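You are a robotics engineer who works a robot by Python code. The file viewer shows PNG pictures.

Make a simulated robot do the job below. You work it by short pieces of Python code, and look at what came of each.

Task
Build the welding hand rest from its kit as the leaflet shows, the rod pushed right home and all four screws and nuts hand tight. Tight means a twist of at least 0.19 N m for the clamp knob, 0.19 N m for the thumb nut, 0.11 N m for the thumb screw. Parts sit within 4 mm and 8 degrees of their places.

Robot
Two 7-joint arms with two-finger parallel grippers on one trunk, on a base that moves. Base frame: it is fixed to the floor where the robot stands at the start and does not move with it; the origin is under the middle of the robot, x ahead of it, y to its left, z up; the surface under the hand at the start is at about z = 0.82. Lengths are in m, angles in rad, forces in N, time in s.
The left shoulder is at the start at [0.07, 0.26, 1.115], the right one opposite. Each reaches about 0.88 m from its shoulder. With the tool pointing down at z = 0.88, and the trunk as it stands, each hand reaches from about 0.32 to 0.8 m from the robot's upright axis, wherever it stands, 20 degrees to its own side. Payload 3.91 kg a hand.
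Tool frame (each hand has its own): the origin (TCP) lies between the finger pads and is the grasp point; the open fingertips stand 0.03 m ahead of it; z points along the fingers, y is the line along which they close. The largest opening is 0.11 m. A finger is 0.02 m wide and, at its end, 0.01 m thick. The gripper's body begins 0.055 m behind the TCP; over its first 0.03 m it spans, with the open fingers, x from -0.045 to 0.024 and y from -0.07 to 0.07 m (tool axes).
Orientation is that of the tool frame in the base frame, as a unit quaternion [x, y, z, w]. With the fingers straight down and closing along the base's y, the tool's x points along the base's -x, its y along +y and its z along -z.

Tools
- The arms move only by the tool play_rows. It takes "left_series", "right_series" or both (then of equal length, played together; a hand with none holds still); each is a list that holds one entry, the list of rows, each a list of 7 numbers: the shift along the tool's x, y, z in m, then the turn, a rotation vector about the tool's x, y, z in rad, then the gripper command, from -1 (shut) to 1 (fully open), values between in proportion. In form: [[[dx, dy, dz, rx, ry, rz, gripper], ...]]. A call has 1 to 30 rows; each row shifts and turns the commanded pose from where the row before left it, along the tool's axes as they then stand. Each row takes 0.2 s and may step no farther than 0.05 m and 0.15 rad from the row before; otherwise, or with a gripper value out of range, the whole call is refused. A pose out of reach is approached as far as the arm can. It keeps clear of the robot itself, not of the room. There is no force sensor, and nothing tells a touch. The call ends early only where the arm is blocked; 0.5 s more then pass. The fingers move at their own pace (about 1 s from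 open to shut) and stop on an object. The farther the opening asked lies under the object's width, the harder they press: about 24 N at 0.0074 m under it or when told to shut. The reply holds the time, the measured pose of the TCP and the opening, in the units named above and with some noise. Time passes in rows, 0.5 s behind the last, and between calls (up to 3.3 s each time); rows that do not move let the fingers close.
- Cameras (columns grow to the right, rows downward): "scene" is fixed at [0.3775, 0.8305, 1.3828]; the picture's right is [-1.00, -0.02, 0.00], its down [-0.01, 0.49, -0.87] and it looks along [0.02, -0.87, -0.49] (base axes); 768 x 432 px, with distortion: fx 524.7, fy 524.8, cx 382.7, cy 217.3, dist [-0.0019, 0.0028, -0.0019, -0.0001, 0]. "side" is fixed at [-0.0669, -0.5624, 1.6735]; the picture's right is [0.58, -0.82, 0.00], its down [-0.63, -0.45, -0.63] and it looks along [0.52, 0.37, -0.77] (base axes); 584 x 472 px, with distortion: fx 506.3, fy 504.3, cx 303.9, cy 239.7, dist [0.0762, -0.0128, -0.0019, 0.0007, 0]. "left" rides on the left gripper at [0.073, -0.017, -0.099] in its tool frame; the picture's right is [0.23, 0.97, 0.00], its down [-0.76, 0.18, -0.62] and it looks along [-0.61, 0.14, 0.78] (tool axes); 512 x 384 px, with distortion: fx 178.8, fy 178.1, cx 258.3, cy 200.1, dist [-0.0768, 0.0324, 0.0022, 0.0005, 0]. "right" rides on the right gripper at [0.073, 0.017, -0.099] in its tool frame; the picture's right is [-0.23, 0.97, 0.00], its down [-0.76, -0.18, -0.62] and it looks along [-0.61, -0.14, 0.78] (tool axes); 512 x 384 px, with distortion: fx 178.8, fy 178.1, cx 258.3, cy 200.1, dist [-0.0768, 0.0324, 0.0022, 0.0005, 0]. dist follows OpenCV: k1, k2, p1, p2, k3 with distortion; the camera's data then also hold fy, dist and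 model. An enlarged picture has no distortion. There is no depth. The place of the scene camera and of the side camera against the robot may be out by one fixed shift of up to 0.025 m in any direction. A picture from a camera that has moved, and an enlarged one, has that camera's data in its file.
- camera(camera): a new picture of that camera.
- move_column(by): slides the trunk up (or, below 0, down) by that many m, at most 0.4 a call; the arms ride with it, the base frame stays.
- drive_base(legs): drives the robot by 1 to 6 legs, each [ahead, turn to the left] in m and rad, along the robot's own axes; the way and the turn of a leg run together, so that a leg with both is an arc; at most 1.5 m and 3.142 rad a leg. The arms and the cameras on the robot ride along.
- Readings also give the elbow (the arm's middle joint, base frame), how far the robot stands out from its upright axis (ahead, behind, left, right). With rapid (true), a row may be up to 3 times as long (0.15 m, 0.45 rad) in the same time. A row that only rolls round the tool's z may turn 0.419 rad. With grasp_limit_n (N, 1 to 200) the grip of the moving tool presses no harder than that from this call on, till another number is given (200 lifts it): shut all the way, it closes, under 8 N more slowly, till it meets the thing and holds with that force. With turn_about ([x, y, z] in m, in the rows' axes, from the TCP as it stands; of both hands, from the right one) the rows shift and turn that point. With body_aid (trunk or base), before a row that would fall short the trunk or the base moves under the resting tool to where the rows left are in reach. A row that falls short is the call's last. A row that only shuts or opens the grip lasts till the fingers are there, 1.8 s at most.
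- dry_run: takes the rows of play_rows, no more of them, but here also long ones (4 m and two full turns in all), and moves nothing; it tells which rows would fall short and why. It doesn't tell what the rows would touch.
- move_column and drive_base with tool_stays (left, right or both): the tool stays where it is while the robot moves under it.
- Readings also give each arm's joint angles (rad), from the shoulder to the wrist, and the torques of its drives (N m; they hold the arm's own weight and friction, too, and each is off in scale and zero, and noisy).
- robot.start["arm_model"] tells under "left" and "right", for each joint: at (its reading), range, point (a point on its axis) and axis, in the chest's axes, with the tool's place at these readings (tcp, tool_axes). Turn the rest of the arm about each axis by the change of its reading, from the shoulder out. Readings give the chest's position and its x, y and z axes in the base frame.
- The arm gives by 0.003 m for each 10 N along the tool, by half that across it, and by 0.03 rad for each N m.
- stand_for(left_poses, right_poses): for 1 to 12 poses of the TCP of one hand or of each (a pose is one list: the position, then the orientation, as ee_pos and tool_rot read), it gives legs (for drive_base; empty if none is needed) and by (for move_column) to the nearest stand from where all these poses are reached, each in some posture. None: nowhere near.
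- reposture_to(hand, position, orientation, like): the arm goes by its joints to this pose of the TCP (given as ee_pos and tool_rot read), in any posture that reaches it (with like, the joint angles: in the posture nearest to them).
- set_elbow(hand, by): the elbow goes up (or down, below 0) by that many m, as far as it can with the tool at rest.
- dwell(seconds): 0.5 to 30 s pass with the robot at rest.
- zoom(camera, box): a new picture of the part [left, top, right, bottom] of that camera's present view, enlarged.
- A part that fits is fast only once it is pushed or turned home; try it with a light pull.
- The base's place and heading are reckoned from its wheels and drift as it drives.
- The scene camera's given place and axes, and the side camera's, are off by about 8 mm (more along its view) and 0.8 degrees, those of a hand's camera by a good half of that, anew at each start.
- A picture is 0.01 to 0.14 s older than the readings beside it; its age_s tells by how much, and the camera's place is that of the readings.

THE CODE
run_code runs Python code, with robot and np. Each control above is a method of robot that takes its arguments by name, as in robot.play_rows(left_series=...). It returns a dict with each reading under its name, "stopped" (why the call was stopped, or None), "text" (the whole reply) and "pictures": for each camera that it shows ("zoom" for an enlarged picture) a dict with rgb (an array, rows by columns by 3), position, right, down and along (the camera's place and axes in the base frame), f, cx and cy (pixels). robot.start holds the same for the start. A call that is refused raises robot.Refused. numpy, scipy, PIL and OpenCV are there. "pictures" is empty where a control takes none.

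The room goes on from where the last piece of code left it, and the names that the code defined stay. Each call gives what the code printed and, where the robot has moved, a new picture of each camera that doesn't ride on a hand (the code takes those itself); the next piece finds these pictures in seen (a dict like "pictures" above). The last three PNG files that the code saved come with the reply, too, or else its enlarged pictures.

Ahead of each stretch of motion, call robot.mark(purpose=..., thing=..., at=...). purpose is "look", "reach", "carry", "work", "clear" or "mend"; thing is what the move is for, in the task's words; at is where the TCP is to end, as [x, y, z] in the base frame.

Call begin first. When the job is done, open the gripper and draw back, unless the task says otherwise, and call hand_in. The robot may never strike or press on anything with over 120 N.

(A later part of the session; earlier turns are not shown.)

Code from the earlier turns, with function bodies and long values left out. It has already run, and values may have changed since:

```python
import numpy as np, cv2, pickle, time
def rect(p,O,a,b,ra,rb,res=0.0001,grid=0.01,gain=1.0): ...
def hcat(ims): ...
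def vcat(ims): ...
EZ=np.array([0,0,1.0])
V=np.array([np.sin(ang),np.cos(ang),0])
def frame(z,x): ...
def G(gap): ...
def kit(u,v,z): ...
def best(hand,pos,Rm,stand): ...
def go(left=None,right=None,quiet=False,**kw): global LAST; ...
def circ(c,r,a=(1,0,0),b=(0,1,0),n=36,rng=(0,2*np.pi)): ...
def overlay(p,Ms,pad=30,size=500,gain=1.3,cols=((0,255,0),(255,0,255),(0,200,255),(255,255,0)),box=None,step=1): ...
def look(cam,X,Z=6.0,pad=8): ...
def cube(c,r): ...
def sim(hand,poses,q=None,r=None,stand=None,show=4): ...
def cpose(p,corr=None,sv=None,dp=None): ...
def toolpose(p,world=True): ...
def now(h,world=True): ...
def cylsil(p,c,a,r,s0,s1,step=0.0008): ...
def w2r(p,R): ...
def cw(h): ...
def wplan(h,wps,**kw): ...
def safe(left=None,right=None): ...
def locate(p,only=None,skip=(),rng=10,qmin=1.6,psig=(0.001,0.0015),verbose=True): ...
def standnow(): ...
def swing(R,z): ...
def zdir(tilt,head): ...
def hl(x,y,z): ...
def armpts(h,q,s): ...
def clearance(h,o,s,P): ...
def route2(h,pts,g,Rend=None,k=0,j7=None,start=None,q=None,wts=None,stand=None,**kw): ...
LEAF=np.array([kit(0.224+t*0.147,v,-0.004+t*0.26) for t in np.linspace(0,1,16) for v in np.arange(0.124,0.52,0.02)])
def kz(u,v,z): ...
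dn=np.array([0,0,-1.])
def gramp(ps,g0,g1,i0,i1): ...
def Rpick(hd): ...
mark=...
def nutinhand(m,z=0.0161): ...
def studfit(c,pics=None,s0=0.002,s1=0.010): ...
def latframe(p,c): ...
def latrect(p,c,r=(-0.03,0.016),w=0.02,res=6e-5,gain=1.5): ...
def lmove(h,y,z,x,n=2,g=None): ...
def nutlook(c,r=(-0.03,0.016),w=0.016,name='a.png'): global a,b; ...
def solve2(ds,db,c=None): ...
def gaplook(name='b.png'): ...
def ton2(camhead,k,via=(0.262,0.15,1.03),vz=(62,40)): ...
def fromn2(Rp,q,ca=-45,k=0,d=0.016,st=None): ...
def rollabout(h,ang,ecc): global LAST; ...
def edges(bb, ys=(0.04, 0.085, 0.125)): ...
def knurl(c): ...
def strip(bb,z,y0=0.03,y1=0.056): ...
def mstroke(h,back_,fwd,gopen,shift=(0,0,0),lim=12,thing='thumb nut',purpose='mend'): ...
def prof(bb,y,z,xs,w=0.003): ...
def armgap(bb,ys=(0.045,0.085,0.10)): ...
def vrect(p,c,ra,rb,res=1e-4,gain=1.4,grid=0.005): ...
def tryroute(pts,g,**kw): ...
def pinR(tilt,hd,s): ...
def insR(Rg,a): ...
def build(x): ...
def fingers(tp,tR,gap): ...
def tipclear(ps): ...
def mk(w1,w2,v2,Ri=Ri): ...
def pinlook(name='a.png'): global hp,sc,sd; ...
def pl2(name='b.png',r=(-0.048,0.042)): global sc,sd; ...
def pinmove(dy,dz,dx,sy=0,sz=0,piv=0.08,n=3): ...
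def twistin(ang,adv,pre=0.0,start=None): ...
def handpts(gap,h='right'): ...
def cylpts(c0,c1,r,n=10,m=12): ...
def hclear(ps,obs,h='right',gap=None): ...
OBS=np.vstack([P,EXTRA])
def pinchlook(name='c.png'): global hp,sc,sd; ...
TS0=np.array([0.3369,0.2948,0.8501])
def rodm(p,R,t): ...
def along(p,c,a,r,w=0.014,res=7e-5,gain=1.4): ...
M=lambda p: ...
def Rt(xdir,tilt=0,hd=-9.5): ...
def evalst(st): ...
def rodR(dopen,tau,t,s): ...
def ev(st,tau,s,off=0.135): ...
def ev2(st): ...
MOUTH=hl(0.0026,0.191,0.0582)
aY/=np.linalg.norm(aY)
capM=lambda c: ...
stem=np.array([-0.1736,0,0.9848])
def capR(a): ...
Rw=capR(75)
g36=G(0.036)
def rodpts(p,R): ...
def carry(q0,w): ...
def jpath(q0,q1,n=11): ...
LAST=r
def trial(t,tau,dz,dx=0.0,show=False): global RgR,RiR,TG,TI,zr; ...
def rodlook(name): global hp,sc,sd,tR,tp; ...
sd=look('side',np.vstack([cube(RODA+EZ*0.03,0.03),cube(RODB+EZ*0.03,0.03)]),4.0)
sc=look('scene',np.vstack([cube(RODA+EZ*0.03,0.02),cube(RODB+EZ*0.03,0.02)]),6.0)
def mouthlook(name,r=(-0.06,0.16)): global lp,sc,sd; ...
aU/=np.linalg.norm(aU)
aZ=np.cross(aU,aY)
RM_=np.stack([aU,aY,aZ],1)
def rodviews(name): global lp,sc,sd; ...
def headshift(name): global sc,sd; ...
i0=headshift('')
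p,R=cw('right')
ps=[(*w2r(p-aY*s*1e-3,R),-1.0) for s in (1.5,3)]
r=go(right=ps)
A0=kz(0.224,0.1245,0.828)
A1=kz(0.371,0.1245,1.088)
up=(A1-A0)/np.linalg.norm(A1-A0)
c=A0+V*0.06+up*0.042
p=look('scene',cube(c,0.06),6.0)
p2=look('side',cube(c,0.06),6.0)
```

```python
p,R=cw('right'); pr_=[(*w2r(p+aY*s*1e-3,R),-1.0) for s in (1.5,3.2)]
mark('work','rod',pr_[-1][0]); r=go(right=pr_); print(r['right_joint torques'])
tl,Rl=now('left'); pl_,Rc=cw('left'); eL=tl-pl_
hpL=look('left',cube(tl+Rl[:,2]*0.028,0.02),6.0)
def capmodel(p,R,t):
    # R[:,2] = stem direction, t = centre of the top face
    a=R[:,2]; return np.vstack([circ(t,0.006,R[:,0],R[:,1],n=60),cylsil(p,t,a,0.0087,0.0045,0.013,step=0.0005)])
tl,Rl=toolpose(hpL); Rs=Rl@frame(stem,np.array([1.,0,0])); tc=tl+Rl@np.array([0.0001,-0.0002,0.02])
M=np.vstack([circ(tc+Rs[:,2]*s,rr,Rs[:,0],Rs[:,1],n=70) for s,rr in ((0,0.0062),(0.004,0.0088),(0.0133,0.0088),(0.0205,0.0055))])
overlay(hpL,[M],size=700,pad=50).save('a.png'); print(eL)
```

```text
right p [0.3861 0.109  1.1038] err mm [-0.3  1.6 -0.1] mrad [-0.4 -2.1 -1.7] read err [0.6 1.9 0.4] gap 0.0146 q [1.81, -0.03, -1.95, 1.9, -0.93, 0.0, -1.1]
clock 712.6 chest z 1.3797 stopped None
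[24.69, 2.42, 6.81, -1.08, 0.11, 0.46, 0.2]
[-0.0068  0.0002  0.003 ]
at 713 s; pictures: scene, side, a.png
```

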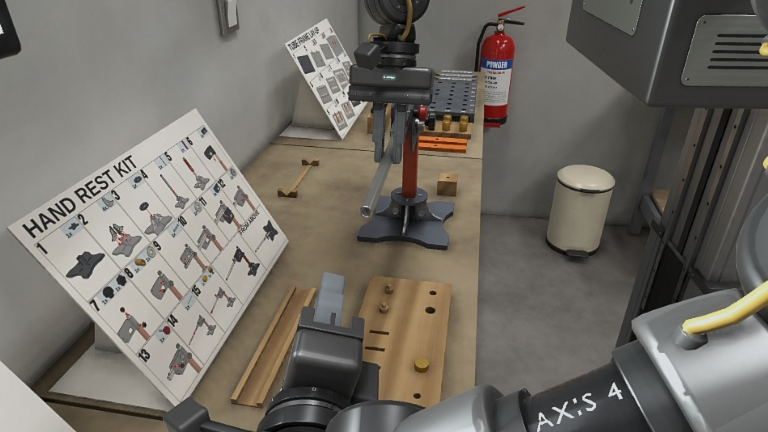

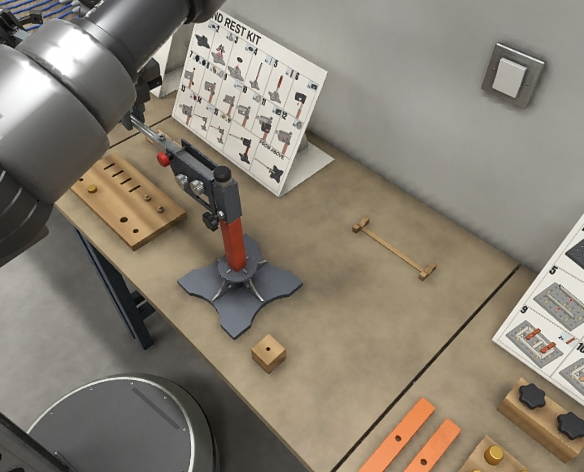

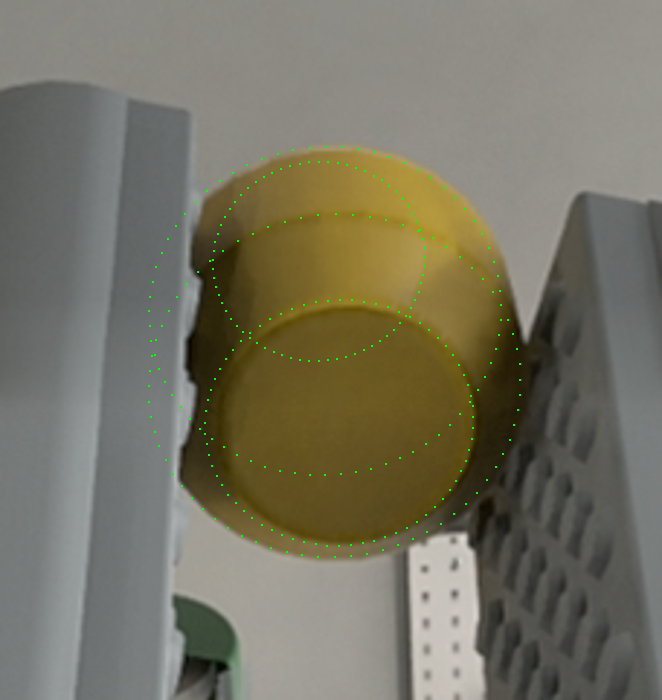

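```python
CT=np.array([0.0001,0.00015,0.02]); E0=MOUTH+aY*0.229
pt=E0+aY*(0.014+0.0215)-Rw@CT-eL
ps=wplan('left',[(pt,Rw,-1.0,0)],vmax=0.025)
safe(left=ps); mark('carry','yellow cap',ps[-1][0]); r=go(left=ps)
def caplook(name):
    global lp,sc,sd,tl,Rl,tc,Rs
    lp=look('left',np.vstack([cube(E0+aY*0.03,0.02),cube(E0-aY*0.10,0.02)]),6.0); sc=look('scene',cube(E0+aY*0.0,0.04),6.0); sd=look('side',cube(E0+aY*0.01,0.04),6.0)
    tl,Rl=toolpose(lp); Rs=Rl@frame(stem,np.array([1.,0,0])); tc=tl+Rl@CT
    print('cap top rel E0 (u,axis,z)',RM_.T@(tc-E0)*1000,'dir',RM_.T@Rs[:,2])
    ims=[]
    for p in (lp,sc,sd):
        cam=cpose(p)[1]; a=-Rs[:,2] if p is lp else aY; c=tc-a*0.0355 if p is lp else E0
        n=np.cross(a,c-cam); n/=np.linalg.norm(n)
        if (n@aU+n@aZ*1.5)<0: n=-n
        print(np.round(RM_.T@n,3),np.round(RM_.T@(cam-c)*1000))
        ims.append(rect(p,c,a,n,(-0.085,0.055),(-0.014,0.014),res=1e-4,grid=0.002*2,gain=1.4))
    vcat(ims).save(name)
caplook('c.png')
```

```text
left p [0.4232 0.3201 1.0751] err mm [-6.   0.9  3.9] mrad [ 1.1 -4.7 -2. ] read err [-4.8  0.8  3.7] gap 0.017 q [0.65, 1.07, -1.23, 1.6, -0.18, 1.07, -1.03]
clock 714.6 chest z 1.3797 stopped None
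cap top rel E0 (u,axis,z) [ 0.6498 36.2085  0.9185] dir [-0.0021 -1.     -0.002 ]
[ 0.083 -0.002  0.997] [ 59. 164.  -5.]
[ 0.94  -0.     0.342] [-116.  521.  318.]
[0.871 0.    0.491] [-324. -937.  575.]
at 715 s; pictures: scene, side, c.png
```

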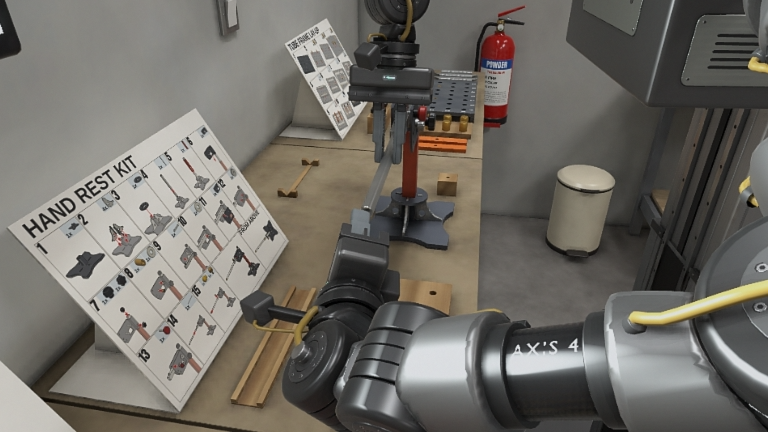

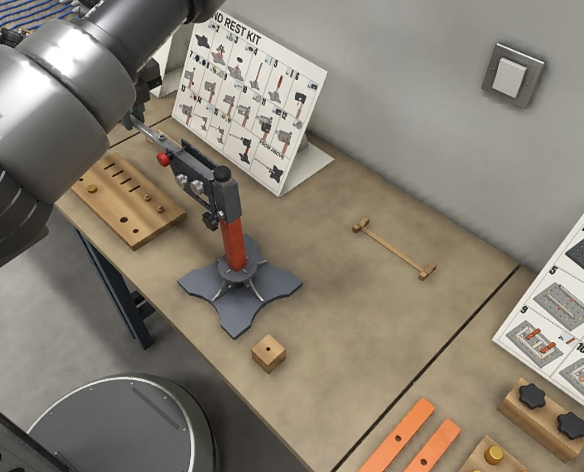

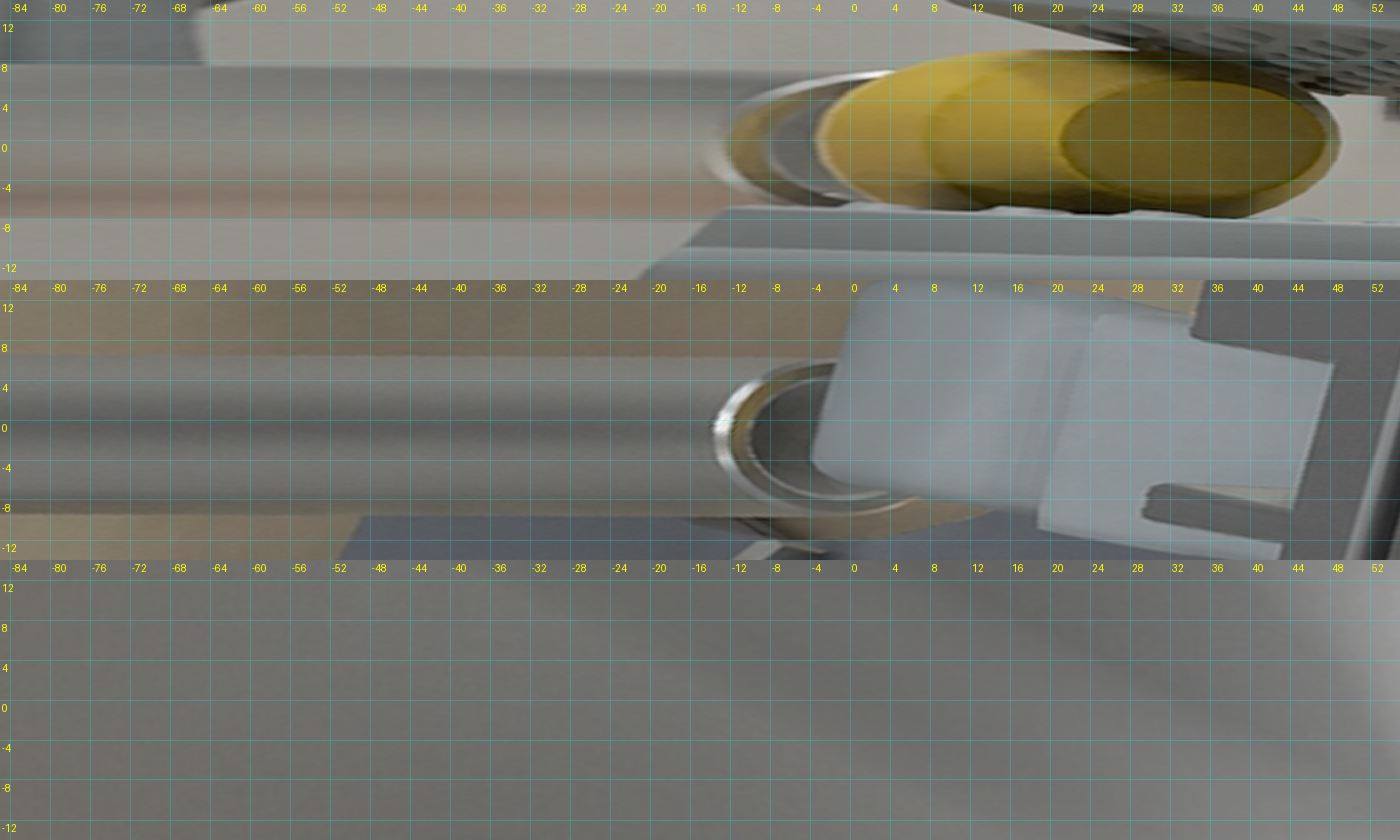

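```python
p,R=cw('left'); p1=p-aU*0.0024-aZ*0.00035
ps=[(*w2r(p+(p1-p)*f-aY*s*1e-3,R),-1.0) for f,s in ((0.6,3),(1,6),(1,8.5))]
safe(left=ps); mark('carry','yellow cap',ps[-1][0]); r=go(left=ps,grasp_limit_n=200); print(r['left_joint torques'],r['right_joint torques']); caplook('a.png')
```

```text
left p [0.4189 0.3129 1.0752] err mm [-6.3  1.6  4.1] mrad [ 2.1 -4.  -2.8] read err [-5.8  0.7  4.3] gap 0.0167 q [0.64, 1.07, -1.23, 1.63, -0.17, 1.04, -1.03]
clock 715.6 chest z 1.3797 stopped None
[12.45, 10.61, 7.58, 3.54, 1.14, 0.69, -0.03] [24.65, 3.79, 6.43, -0.7, 0.21, 0.26, 0.11]
cap top rel E0 (u,axis,z) [-2.2354 28.3019  0.7281] dir [-0.0029 -1.     -0.0028]
[ 0.084 -0.003  0.996] [ 59. 164.  -4.]
[ 0.94  -0.     0.342] [-116.  521.  318.]
[0.871 0.    0.491] [-324. -937.  575.]
at 716 s; pictures: scene, side, a.png
```

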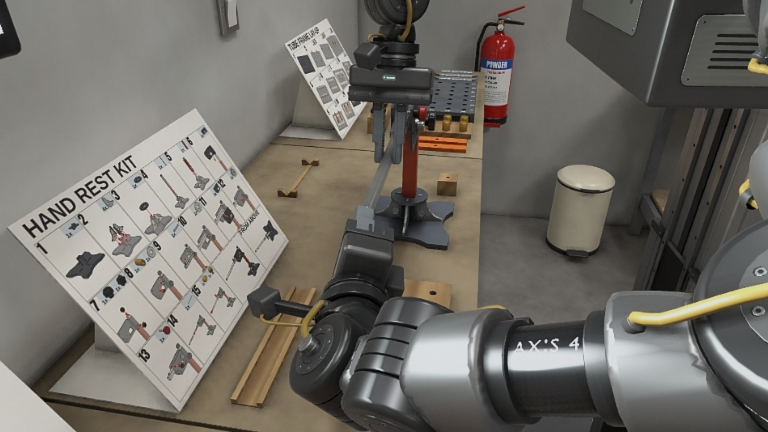

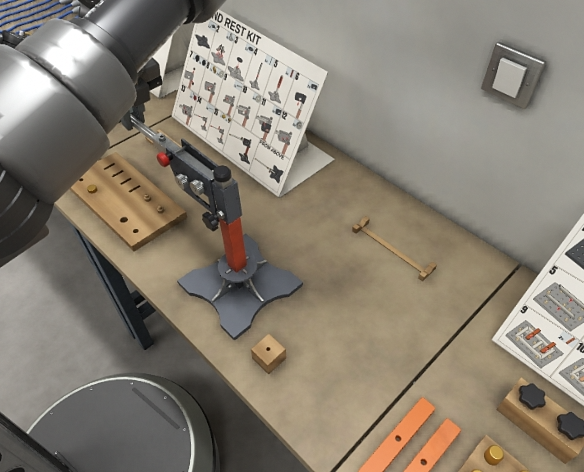

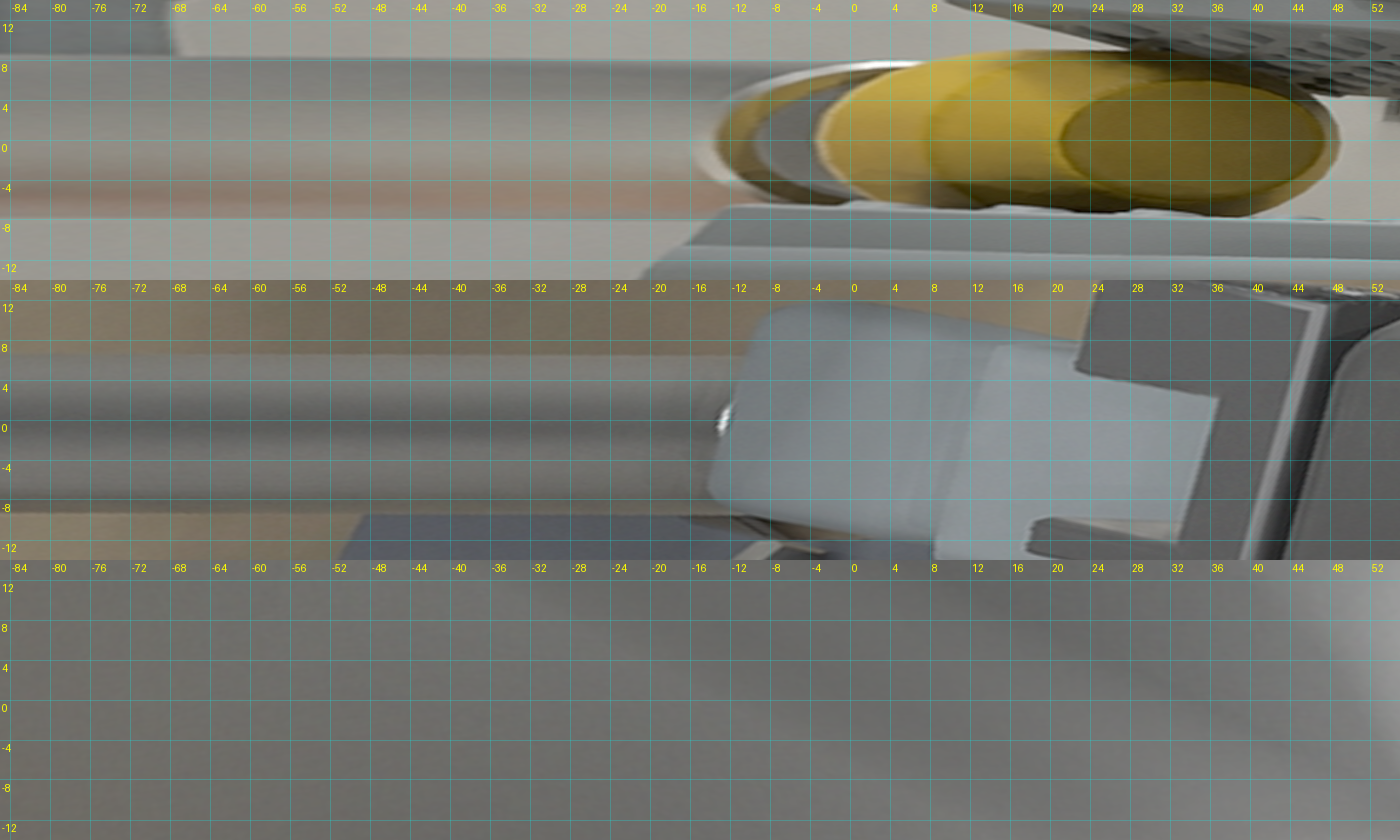

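```python
def push2(sl,sr):
    p,R=cw('left'); q,S=cw('right')
    L=[(*w2r(p-aY*s*1e-3,R),-1.0) for s in sl]; Rr=[(*w2r(q+aY*s*1e-3,S),-1.0) for s in sr]
    safe(left=L,right=Rr); mark('work','yellow cap',L[-1][0]); r=go(left=L,right=Rr); print(r['left_joint torques'],r['right_joint torques']); return r
r=push2((3,5.5,7.5,9.5,11.5,13),(0,0,0,0.5,1,1.5)); caplook('c.png')
```

```text
left p [0.4173 0.3023 1.0741] err mm [-5.6  3.7  2.6] mrad [ 0.7 -7.3 -0.2] read err [-4.6  2.7  4. ] gap 0.0167 q [0.63, 1.06, -1.22, 1.65, -0.17, 1.01, -1.03]
right p [0.3866 0.1089 1.1028] err mm [-0.1  0.  -1.1] mrad [-5.6 -1.2 -1.9] read err [-1.1 -0.5 -0.8] gap 0.0147 q [1.81, -0.03, -1.95, 1.89, -0.93, 0.01, -1.1]
clock 717.1 chest z 1.3797 stopped None
[12.0, 6.6, 6.65, 4.74, 0.96, 0.81, -0.04] [26.16, 1.42, 8.36, -1.81, 1.08, -0.29, 0.14]
cap top rel E0 (u,axis,z) [-1.8721 17.63   -0.6741] dir [-0.0004 -1.     -0.002 ]
[ 0.08  -0.002  0.997] [ 59. 164.  -4.]
[ 0.94  -0.     0.342] [-116.  521.  318.]
[0.871 0.    0.491] [-324. -937.  575.]
at 717 s; pictures: scene, side, c.png
```

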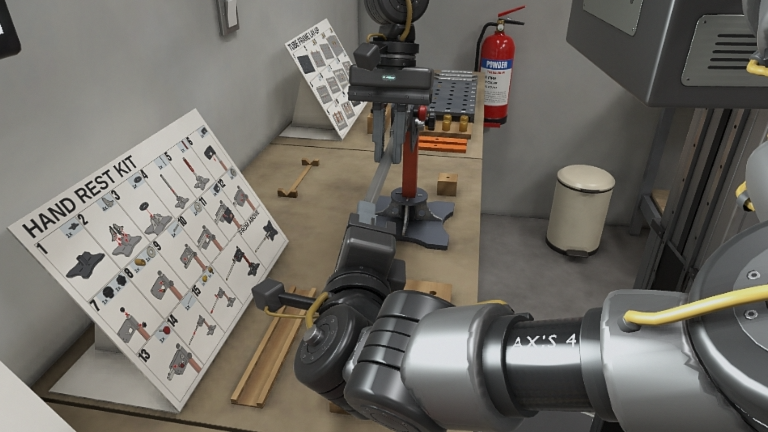

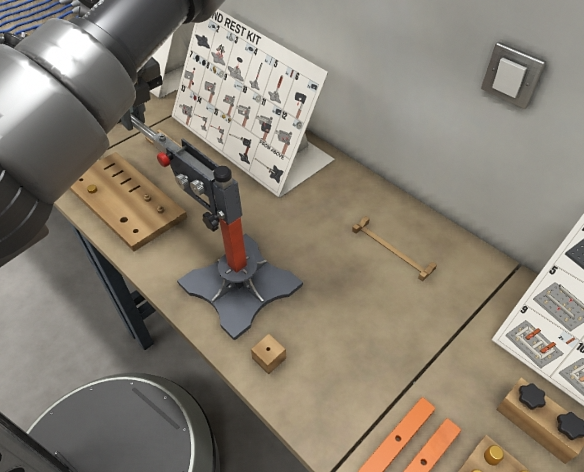

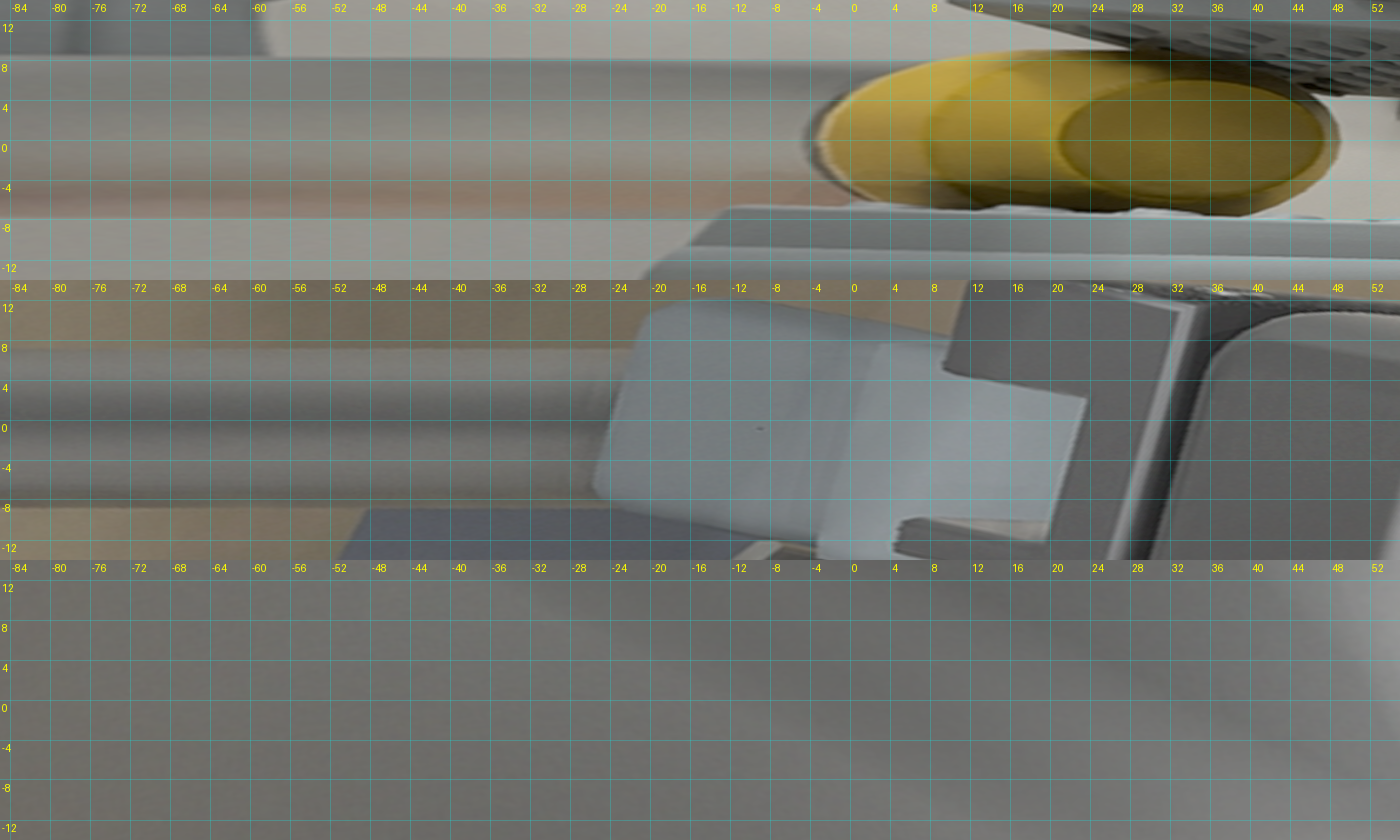

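```python
r=push2((1.5,3,4.5,6,7),(0.4,0.8,1.2,1.5,1.5)); caplook('a.png')
p=look('side',cube(kit(0,0,0),0.10),3.0); locate(p,only=['bc+1+1','bc+1-1','bc-1+1','bc-1-1'],rng=12)
```

```text
left p [0.4166 0.2968 1.0759] err mm [-5.   5.1  4.3] mrad [ 2.3 -6.   4.9] read err [-5.3  4.6  2.8] gap 0.0167 q [0.63, 1.05, -1.22, 1.66, -0.16, 0.99, -1.03]
right p [0.3867 0.1087 1.1039] err mm [-0.2 -1.6  0.1] mrad [-10.9   1.    0.7] read err [-1.3 -1.8 -1. ] gap 0.0147 q [1.81, -0.04, -1.95, 1.89, -0.93, 0.02, -1.1]
clock 718.3 chest z 1.3797 stopped None
[11.8, 3.4, 6.29, 7.34, 0.73, 1.12, -0.01] [26.47, 1.33, 9.87, -2.51, 1.81, -1.15, 0.17]
cap top rel E0 (u,axis,z) [-1.4365 12.06    0.975 ] dir [ 0.0048 -1.     -0.0034]
[ 0.082 -0.003  0.997] [ 58. 164.  -4.]
[ 0.94  -0.     0.342] [-116.  521.  318.]
[0.871 0.    0.491] [-324. -937.  575.]
locate dp [ 0.1 -0.1  0.1 -0.3 -0.5  0.3] {'bc+1-1': 0.1, 'bc-1+1': 4.9, 'bc-1-1': 4.2}
at 718 s; pictures: scene, side, a.png
```

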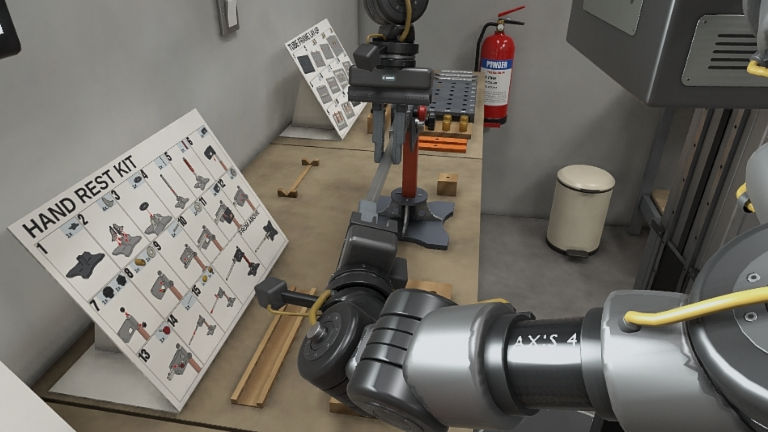

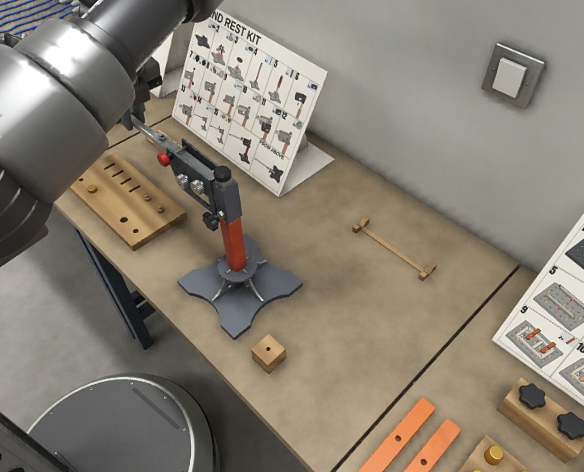

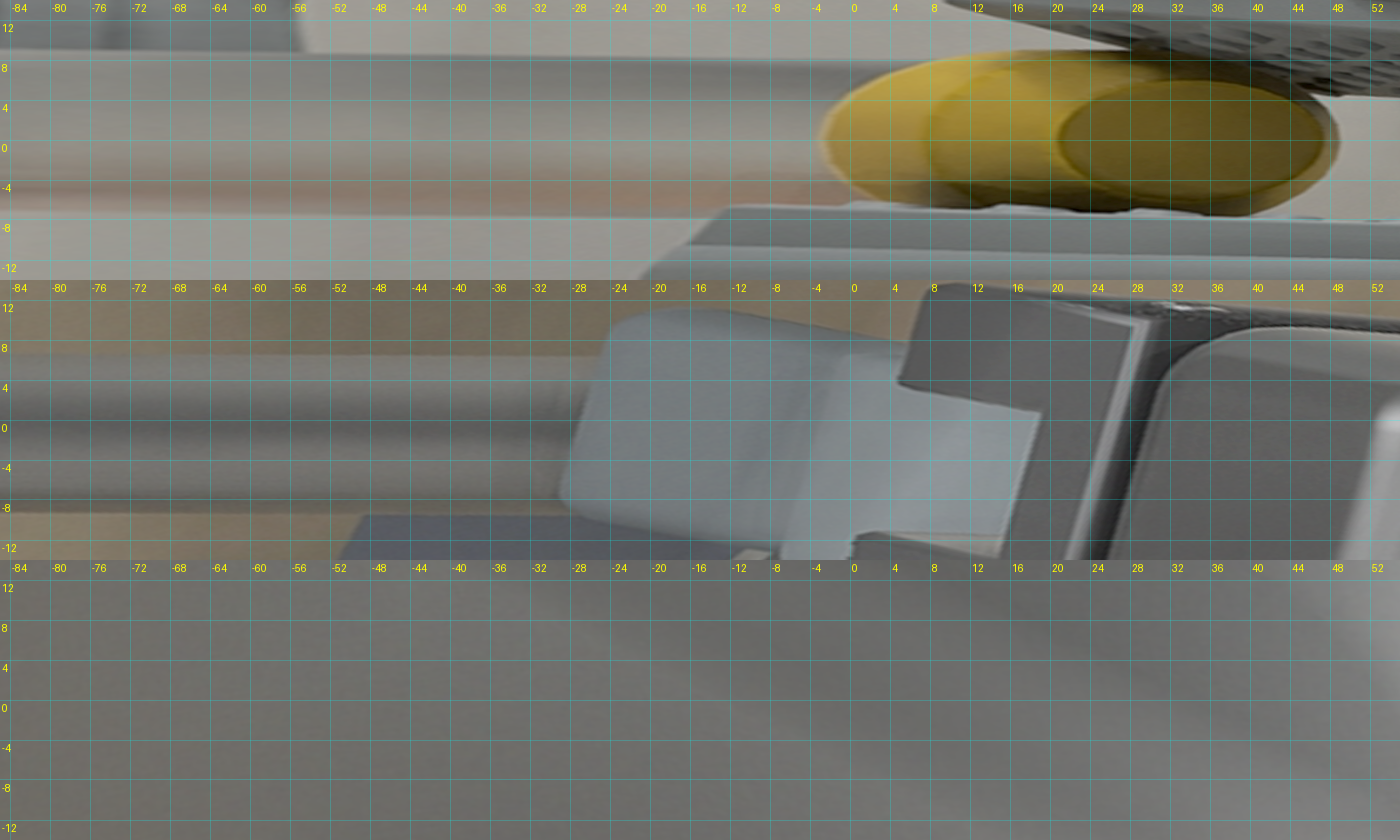

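```python
r=push2((1.3,2.5),(0.5,1.0)); caplook('c.png')
```

```text
left p [0.417  0.2963 1.0758] err mm [-4.1  7.1  4.1] mrad [ 1.9 -6.3  6. ] read err [-4.2  7.9  2.8] gap 0.0167 q [0.63, 1.05, -1.22, 1.66, -0.16, 0.99, -1.03]
right p [0.3863 0.1085 1.1032] err mm [-0.8 -2.8 -0.6] mrad [-14.3   6.1   1.7] read err [-0.2 -3.6  0.3] gap 0.0147 q [1.81, -0.04, -1.95, 1.88, -0.94, 0.02, -1.1]
clock 718.9 chest z 1.3797 stopped None
[12.07, 2.07, 5.19, 8.17, 0.49, 1.21, -0.02] [26.68, -0.13, 10.93, -3.23, 2.43, -1.44, 0.11]
cap top rel E0 (u,axis,z) [-0.9313 11.6694  0.8883] dir [ 0.0058 -1.     -0.003 ]
[ 0.082 -0.003  0.997] [ 58. 164.  -4.]
[ 0.94  -0.     0.342] [-116.  521.  318.]
[0.871 0.    0.491] [-324. -937.  575.]
at 719 s; pictures: scene, side, c.png
```

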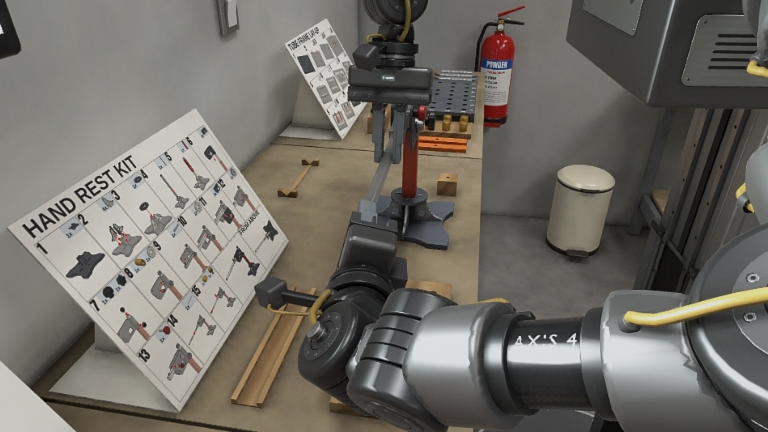

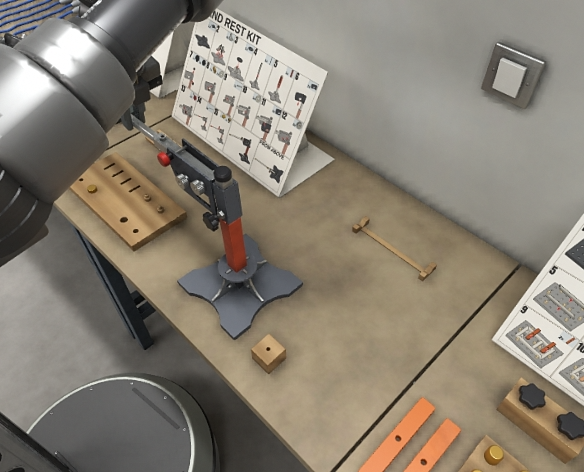

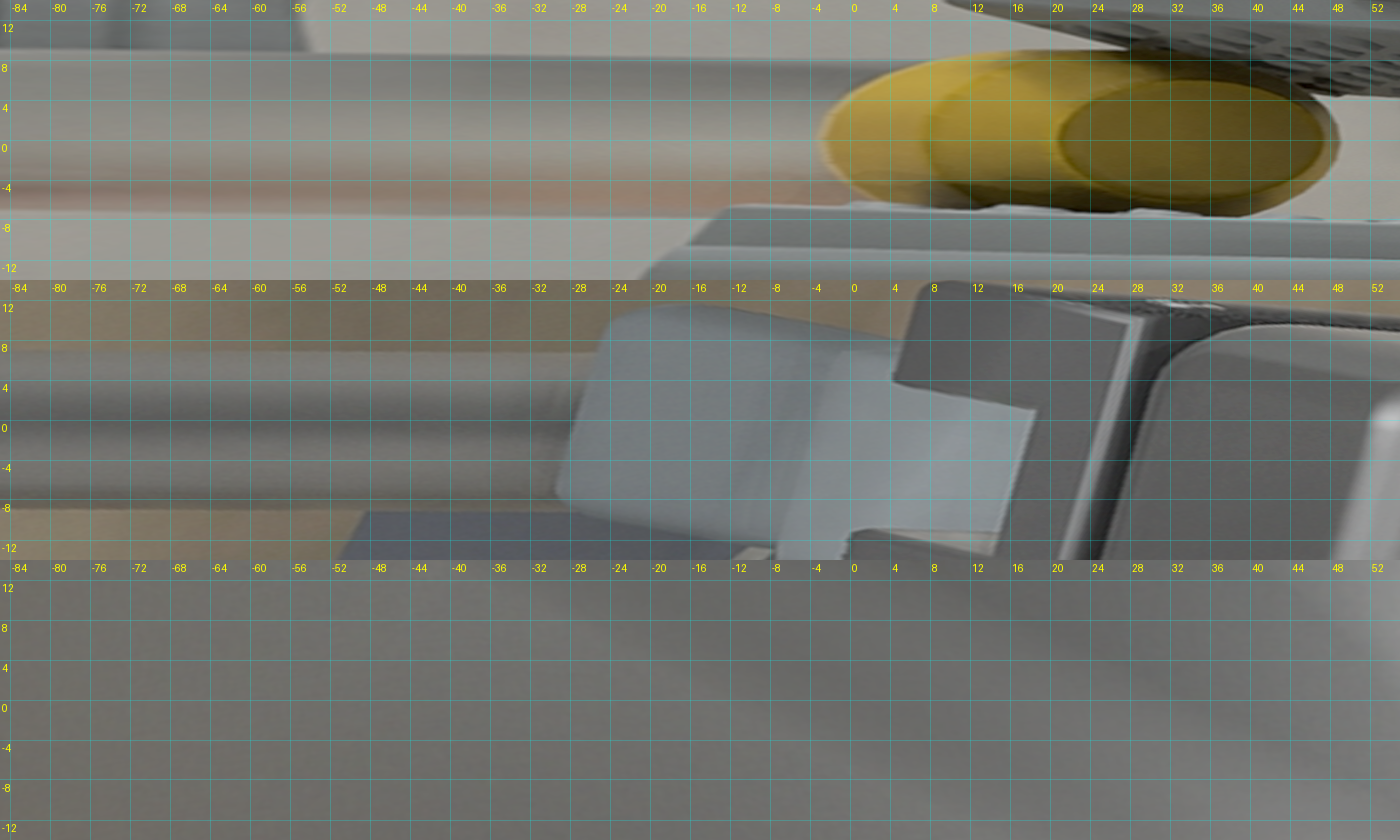

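```python
p,R=cw('left'); q,S=cw('right'); g32=G(0.032)
L=[(*w2r(p+aY*s*1e-3,R),g) for s,g in ((2,-1.0),(4,-1.0),(5.5,-1.0),(5.5,g32),(20,g32),(45,g32))]
Rr=[(*w2r(q-aY*s*1e-3,S),-1.0) for s in (1.5,3,4.2,4.2,4.2,4.2)]
safe(left=L,right=Rr); mark('clear','yellow cap',L[-1][0]); r=go(left=L,right=Rr); print(r['left_joint torques'],r['right_joint torques']); caplook('a.png')
```

```text
left p [0.4242 0.3324 1.0736] err mm [-5.2 -1.   3.2] mrad [ 0.9 -4.7 -5.3] read err [-3.4 -1.2  2.9] gap 0.0315 q [0.65, 1.08, -1.23, 1.57, -0.19, 1.11, -1.04]
right p [0.3875 0.1097 1.1035] err mm [ 1.2  2.6 -0.4] mrad [-2.6  1.7  1.2] read err [ 0.7  0.8 -0. ] gap 0.0146 q [1.81, -0.03, -1.95, 1.89, -0.93, 0.01, -1.1]
clock 721.4 chest z 1.3797 stopped None
[13.58, 11.53, 7.55, 2.61, 0.95, 0.78, 0.0] [24.95, 3.38, 6.58, -0.92, 0.08, 0.23, 0.08]
cap top rel E0 (u,axis,z) [-0.7174 48.465  -0.1923] dir [-0.0054 -1.     -0.0017]
[ 0.083 -0.002  0.997] [ 59. 164.  -5.]
[ 0.94  -0.     0.342] [-116.  521.  318.]
[0.871 0.    0.491] [-324. -937.  575.]
at 721 s; pictures: scene, side, a.png
```

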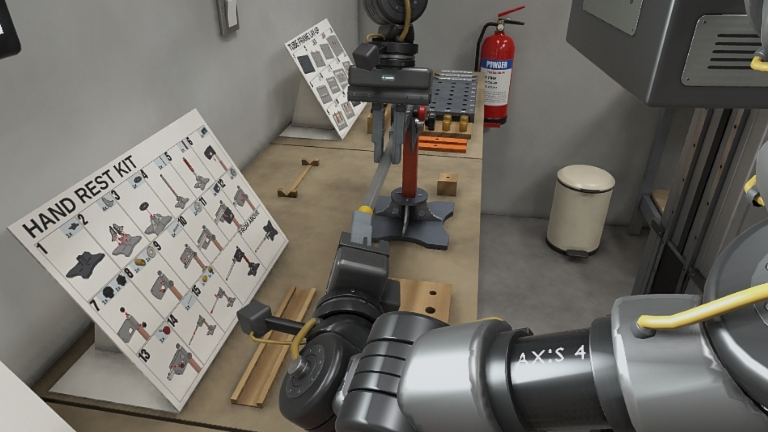

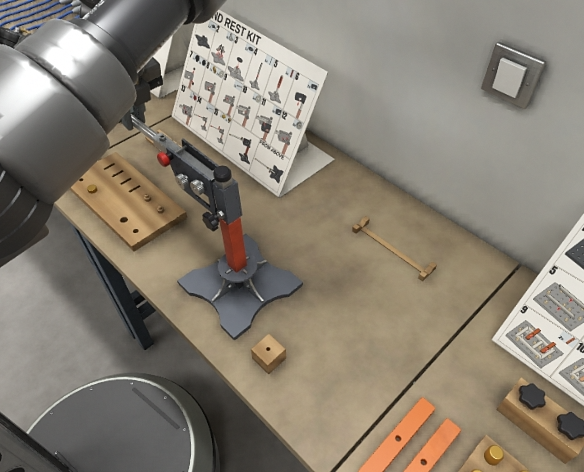

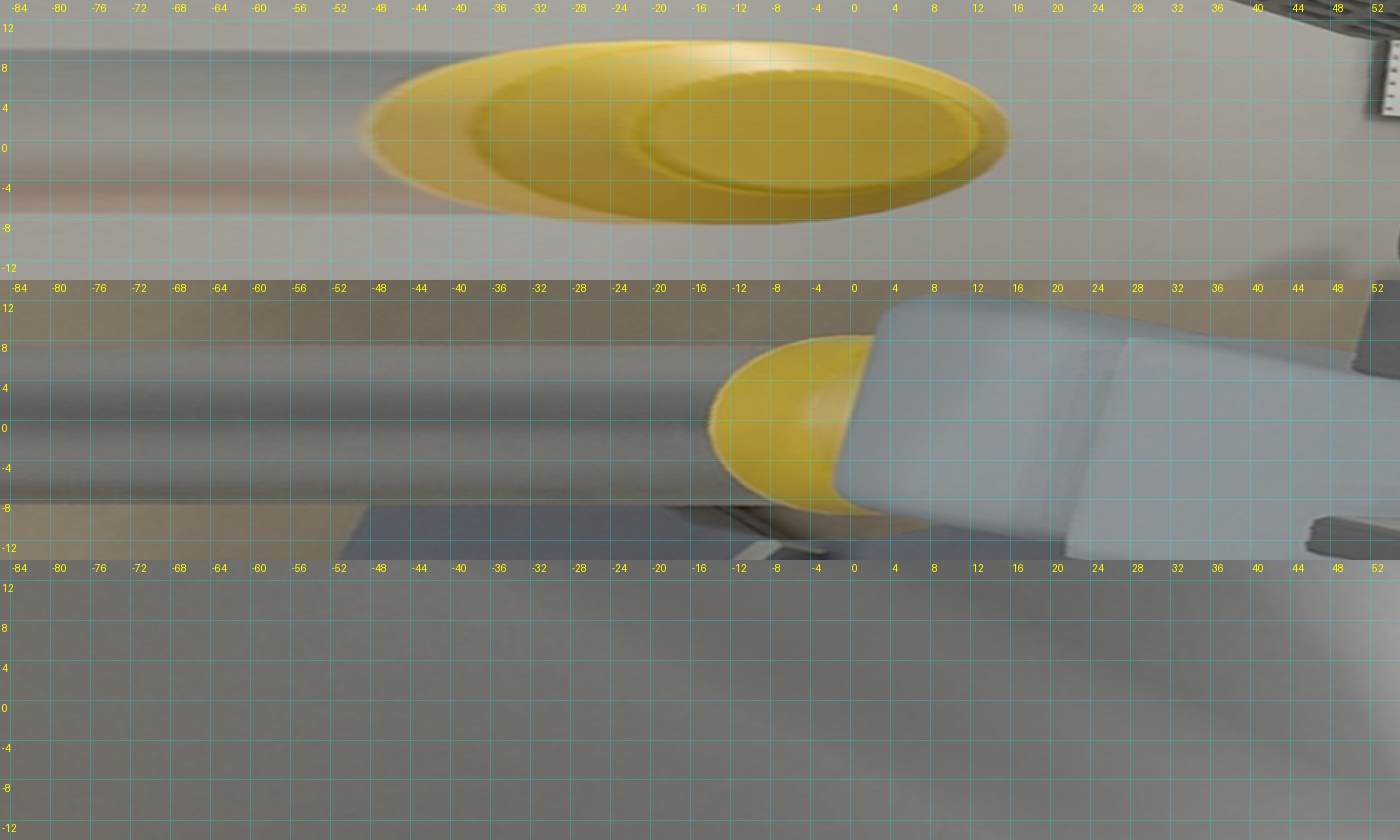

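```python
NUT=hl(0.0025,0.1726,0.0752); RODP=cylpts(MOUTH,MOUTH+aY*0.243,0.009,40); OBS2=np.vstack([OBS,RODP]); OBS2r=np.array([w2r(x,np.eye(3))[0] for x in OBS2])
camS=cpose(sd)[1]; camC=cpose(sc)[1]
def los(A,cam,X):
    X=w2r(X,np.eye(3))[0]; u=(X-cam); L=np.linalg.norm(u); u/=L; s=np.clip((A[:,:3]-cam)@u,0,L-0.03)
    return (np.linalg.norm(A[:,:3]-cam-np.outer(s,u),axis=1)-A[:,3]).min()*1000
st=standnow(); pR,RR=cw('right'); pL,RL=cw('left')
# left: screw pick and work poses
TSG=np.array([TS0[0],TS0[1],0.8415+0.029])
for tilt,hd in ((0,0),(8,-9.5),(12,20)):
  for cam in (-99,-45,-10,45,81,170):
    if tilt and cam!=-10: continue
    Rg=Rpick(cam) if tilt==0 else pinR(tilt,hd,1); z=Rg[:,2]
    ps=route2('left',[(np.array([0.375,0.37,1.02]),zdir(60,-90),0.04),(TSG+EZ*0.05+np.array([-0.005,0.02,0]),z,0.02),(TSG,z,0)],g32,Rend=Rg,wts=[0.4,0.6,0.01],wmax=0.14)
    o=sim('left',ps,show=0)
    print(tilt,cam,len(ps),o[:,7].max().round(1),np.round(o[-1,:7],2),clearance('left',o,st,OBS2r).min(),clearance('left',o[-1:],st,OBS2r))
b=best('left',*w2r(NUT+EZ*0.03,Rpick(0)),st); print(b); ALn=armpts('left',b[1],st); print('los left',los(ALn,camS,NUT),los(ALn,camC,NUT))
for tgt in [(0.45,-0.12,1.2),(0.42,-0.25,1.2),(0.35,-0.3,1.2),(0.5,-0.2,1.15),(0.55,-0.1,1.15),(0.55,-0.15,1.25),(0.5,-0.15,1.3),(0.4,-0.35,1.0),(0.3,-0.4,1.1)]:
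    ps=route2('right',[(pR+EZ*0.07,RR[:,2],0.03),(np.array(tgt),dn,0)],g36,Rend=swing(RR,dn),wmax=0.14)
    o=sim('right',ps,show=0); A=armpts('right',o[-1,:7],st)
    dd=(np.linalg.norm(A[:,None,:3]-ALn[None,:,:3],axis=2)-A[:,3:]-ALn[:,3]).min()*1000
    print(tgt,o[:,7].max().round(1),np.round(o[-1],2),'side los',round(los(A,camS,NUT)),'to left',round(dd))
```

```text
0 -99 20 0.0 [ 1.12  0.58 -1.9   1.92 -1.14 -0.54 -1.98] -4.0 [-2.]
0 -45 17 0.0 [ 1.05  0.6  -1.79  1.91 -1.22 -0.57 -1.06] -3.0 [-3.]
0 -10 16 0.0 [ 1.01  0.6  -1.71  1.91 -1.26 -0.59 -0.46] -4.0 [-4.]
0 45 18 0.0 [ 0.95  0.61 -1.61  1.9  -1.33 -0.61  0.48] -5.0 [-5.]
0 81 21 0.0 [ 0.91  0.61 -1.56  1.9  -1.37 -0.62  1.09] -5.0 [-5.]
0 170 29 207.3 [ 1.48  0.15 -2.56  2.03 -0.79 -0.52 -3.  ] 5.0 [23.]
8 -10 16 0.0 [ 0.97  0.64 -1.71  1.99 -1.2  -0.77 -0.47] 15.0 [15.]
12 -10 17 0.0 [ 0.99  0.55 -1.77  1.98 -1.35 -0.86  0.24] 13.0 [13.]
(np.float64(0.28205873033534246), array([ 1.8695, -0.1194, -1.8754,  1.841 , -1.1657,  0.1977,  0.4194]), array([0.4028, 0.2419, 1.4805]))
los left 35.394415535269076 55.38616408590194
(0.45, -0.12, 1.2) 0.0 [ 2.1   0.42 -2.08  1.95 -1.13  0.34 -1.53  0.    0.33 -0.33  1.55] side los -7 to left 59
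(0.42, -0.25, 1.2) 0.0 [ 2.17  0.75 -2.18  2.06 -1.22  0.3  -1.78  0.    0.26 -0.44  1.53] side los -43 to left 144
(0.35, -0.3, 1.2) 0.0 [ 2.25  0.98 -2.17  2.29 -1.32  0.26 -1.79  0.    0.2  -0.49  1.51] side los -46 to left 173
(0.5, -0.2, 1.15) 0.0 [ 2.01  0.51 -2.23  1.74 -1.09  0.3  -1.83  0.    0.33 -0.36  1.51] side los -28 to left 131
(0.55, -0.1, 1.15) 0.0 [ 1.95  0.23 -2.21  1.48 -1.05  0.42 -1.77  0.    0.37 -0.26  1.5 ] side los 0 to left 88
(0.55, -0.15, 1.25) 0.0 [ 2.14  0.31 -2.22  1.47 -1.17  0.58 -1.91  0.    0.34 -0.29  1.56] side los 10 to left 137
(0.5, -0.15, 1.3) 0.0 [ 2.26  0.39 -2.14  1.67 -1.24  0.6  -1.82  0.    0.3  -0.32  1.6 ] side los 12 to left 116
(0.4, -0.35, 1.0) 0.0 [ 1.78  0.92 -2.37  1.86 -0.93 -0.05 -2.14  0.    0.25 -0.49  1.41] side los -40 to left 230
(0.3, -0.4, 1.1) 0.0 [ 2.12  1.32 -2.31  2.21 -1.33 -0.01 -2.18  0.    0.11 -0.55  1.42] side los 2 to left 256
at 721 s; pictures: none, as the robot has not moved
```

```python
print('now',los(armpts('right',np.array(LAST['right_joint angles']),st),camS,NUT))
for tgt in [(0.55,-0.12,1.32),(0.57,-0.1,1.25),(0.56,-0.08,1.3),(0.52,-0.1,1.35)]:
    ps=route2('right',[(pR+EZ*0.07,RR[:,2],0.03),(np.array(tgt),zdir(15,40),0)],g36,Rend=swing(RR,zdir(15,40)),wmax=0.14)
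    o=sim('right',ps,show=0); A=armpts('right',o[-1,:7],st)
    dd=(np.linalg.norm(A[:,None,:3]-ALn[None,:,:3],axis=2)-A[:,3:]-ALn[:,3]).min()*1000
    print(tgt,o[:,7].max().round(1),np.round(o[-1],2),'side los',round(los(A,camS,NUT)),round(los(A,camS,E0)),'to left',round(dd),'leaf',clearance('right',o,st,LEAF).min())
for tilt in (10,13):
  for hd in (-70,-55,-40,-25):
    Rg=pinR(tilt,hd,1); z=Rg[:,2]; TGs=np.array([TS0[0],TS0[1],0.8435])-z*0.029
    ps=route2('left',[(np.array([0.375,0.375,1.02]),zdir(60,-90),0.04),(TGs+EZ*0.05+np.array([-0.005,0.02,0]),z,0.02),(TGs,z,0)],g32,Rend=Rg,wts=[0.4,0.6,0.01],wmax=0.14)
    o=sim('left',ps,show=0)
    print(tilt,hd,len(ps),o[:,7].max().round(1),np.round(o[-1,:7],2),clearance('left',o,st,OBS2r))
```

```text
now 16.069636369564115
(0.55, -0.12, 1.32) 0.0 [ 2.23  0.44 -2.05  1.62 -1.11  0.47 -1.77  0.    0.3  -0.34  1.59] side los 4 -43 to left 120 leaf 294.0
(0.57, -0.1, 1.25) 0.0 [ 2.09  0.39 -2.08  1.59 -1.02  0.36 -1.74  0.    0.33 -0.32  1.55] side los -3 -47 to left 111 leaf 251.0
(0.56, -0.08, 1.3) 0.0 [ 2.18  0.35 -2.04  1.58 -1.07  0.44 -1.71  0.    0.32 -0.3   1.58] side los 10 -43 to left 95 leaf 286.0
(0.52, -0.1, 1.35) 0.0 [ 2.29  0.44 -1.99  1.7  -1.15  0.5  -1.67  0.    0.29 -0.33  1.6 ] side los 10 -40 to left 90 leaf 294.0
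10 -70 17 0.0 [ 1.01  0.75 -1.78  1.98 -0.95 -0.58 -1.73] [105. 107. 109. 109. 110. 111. 106.  96.  72.  47.  22.   1.   5.  22.  42.  35.  32.]
10 -55 17 0.0 [ 0.98  0.74 -1.75  2.   -0.97 -0.66 -1.45] [105. 107. 109. 109. 109. 108. 102.  92.  77.  53.  29.   7.   3.  20.  39.  38.  35.]
10 -40 16 0.0 [ 0.96  0.73 -1.73  2.01 -1.02 -0.73 -1.15] [105. 108. 108. 108. 108. 103.  92.  81.  71.  46.  23.   7.  14.  35.  38.  34.]
10 -25 16 0.0 [ 0.95  0.7  -1.72  2.02 -1.09 -0.79 -0.83] [105. 108. 108. 107. 106.  99.  86.  75.  68.  56.  34.  17.  16.  35.  34.  30.]
13 -70 17 0.0 [ 0.98  0.79 -1.76  1.99 -0.87 -0.58 -1.81] [105. 107. 109. 109. 110. 111. 107.  99.  75.  51.  26.   7.   8.  24.  42.  47.  44.]
13 -55 16 0.0 [ 0.95  0.79 -1.74  2.02 -0.88 -0.68 -1.54] [105. 108. 109. 109. 109. 107.  99.  90.  67.  42.  18.   6.  18.  38.  51.  49.]
13 -40 16 0.0 [ 0.93  0.77 -1.72  2.04 -0.93 -0.77 -1.24] [105. 108. 108. 108. 108. 104.  93.  84.  73.  49.  27.  12.  17.  36.  49.  48.]
13 -25 16 0.0 [ 0.92  0.73 -1.71  2.05 -1.01 -0.85 -0.9 ] [105. 108. 108. 107. 106. 100.  88.  77.  71.  58.  37.  21.  19.  36.  46.  42.]
at 721 s; pictures: none, as the robot has not moved
```

```python
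pR,RR=cw('right'); p1=pR+aY*0.001
ps=[(*w2r(p1,RR),-1.0),(*w2r(p1,RR),g36)]+route2('right',[(p1+EZ*0.06,RR[:,2],0.025),(np.array((0.56,-0.09,1.30)),zdir(15,40),0)],g36,Rend=swing(RR,zdir(15,40)),wmax=0.14,start=(p1,RR,g36))
ps=gramp(ps[:2],-1,-1,0,0)[:0]+ps[:2]+gramp(ps[2:],g36,1.0,3,len(ps)-3)
print(len(ps),hclear(ps,OBS2))
safe(right=ps); mark('clear','rod',ps[-1][0]); r=go(right=ps)
headshift('').save('a.png')
sd=look('side',cube(NUT,0.025),6.0); sc=look('scene',cube(NUT,0.025),6.0)
hcat([overlay(p,[circ(NUT,0.003,n=40),circ(NUT,0.0058,n=6*8)],size=600,pad=90) for p in (sd,sc)]).save('b.png')
```

```text
14 [  2.   9.   9.  23.  50.  68.  82. 104. 125. 152. 175. 183. 188. 188.]
right p [ 0.5561 -0.1074  1.2988] err mm [-0.3 -0.7 -1.2] mrad [1.6 7.6 0.1] read err [ 1.1 -1.4 -0.2] gap 0.1099 q [2.18, 0.37, -2.05, 1.58, -1.06, 0.45, -1.73]
clock 724.7 chest z 1.3789 stopped None
at 725 s; pictures: scene, side, a.png, b.png
```

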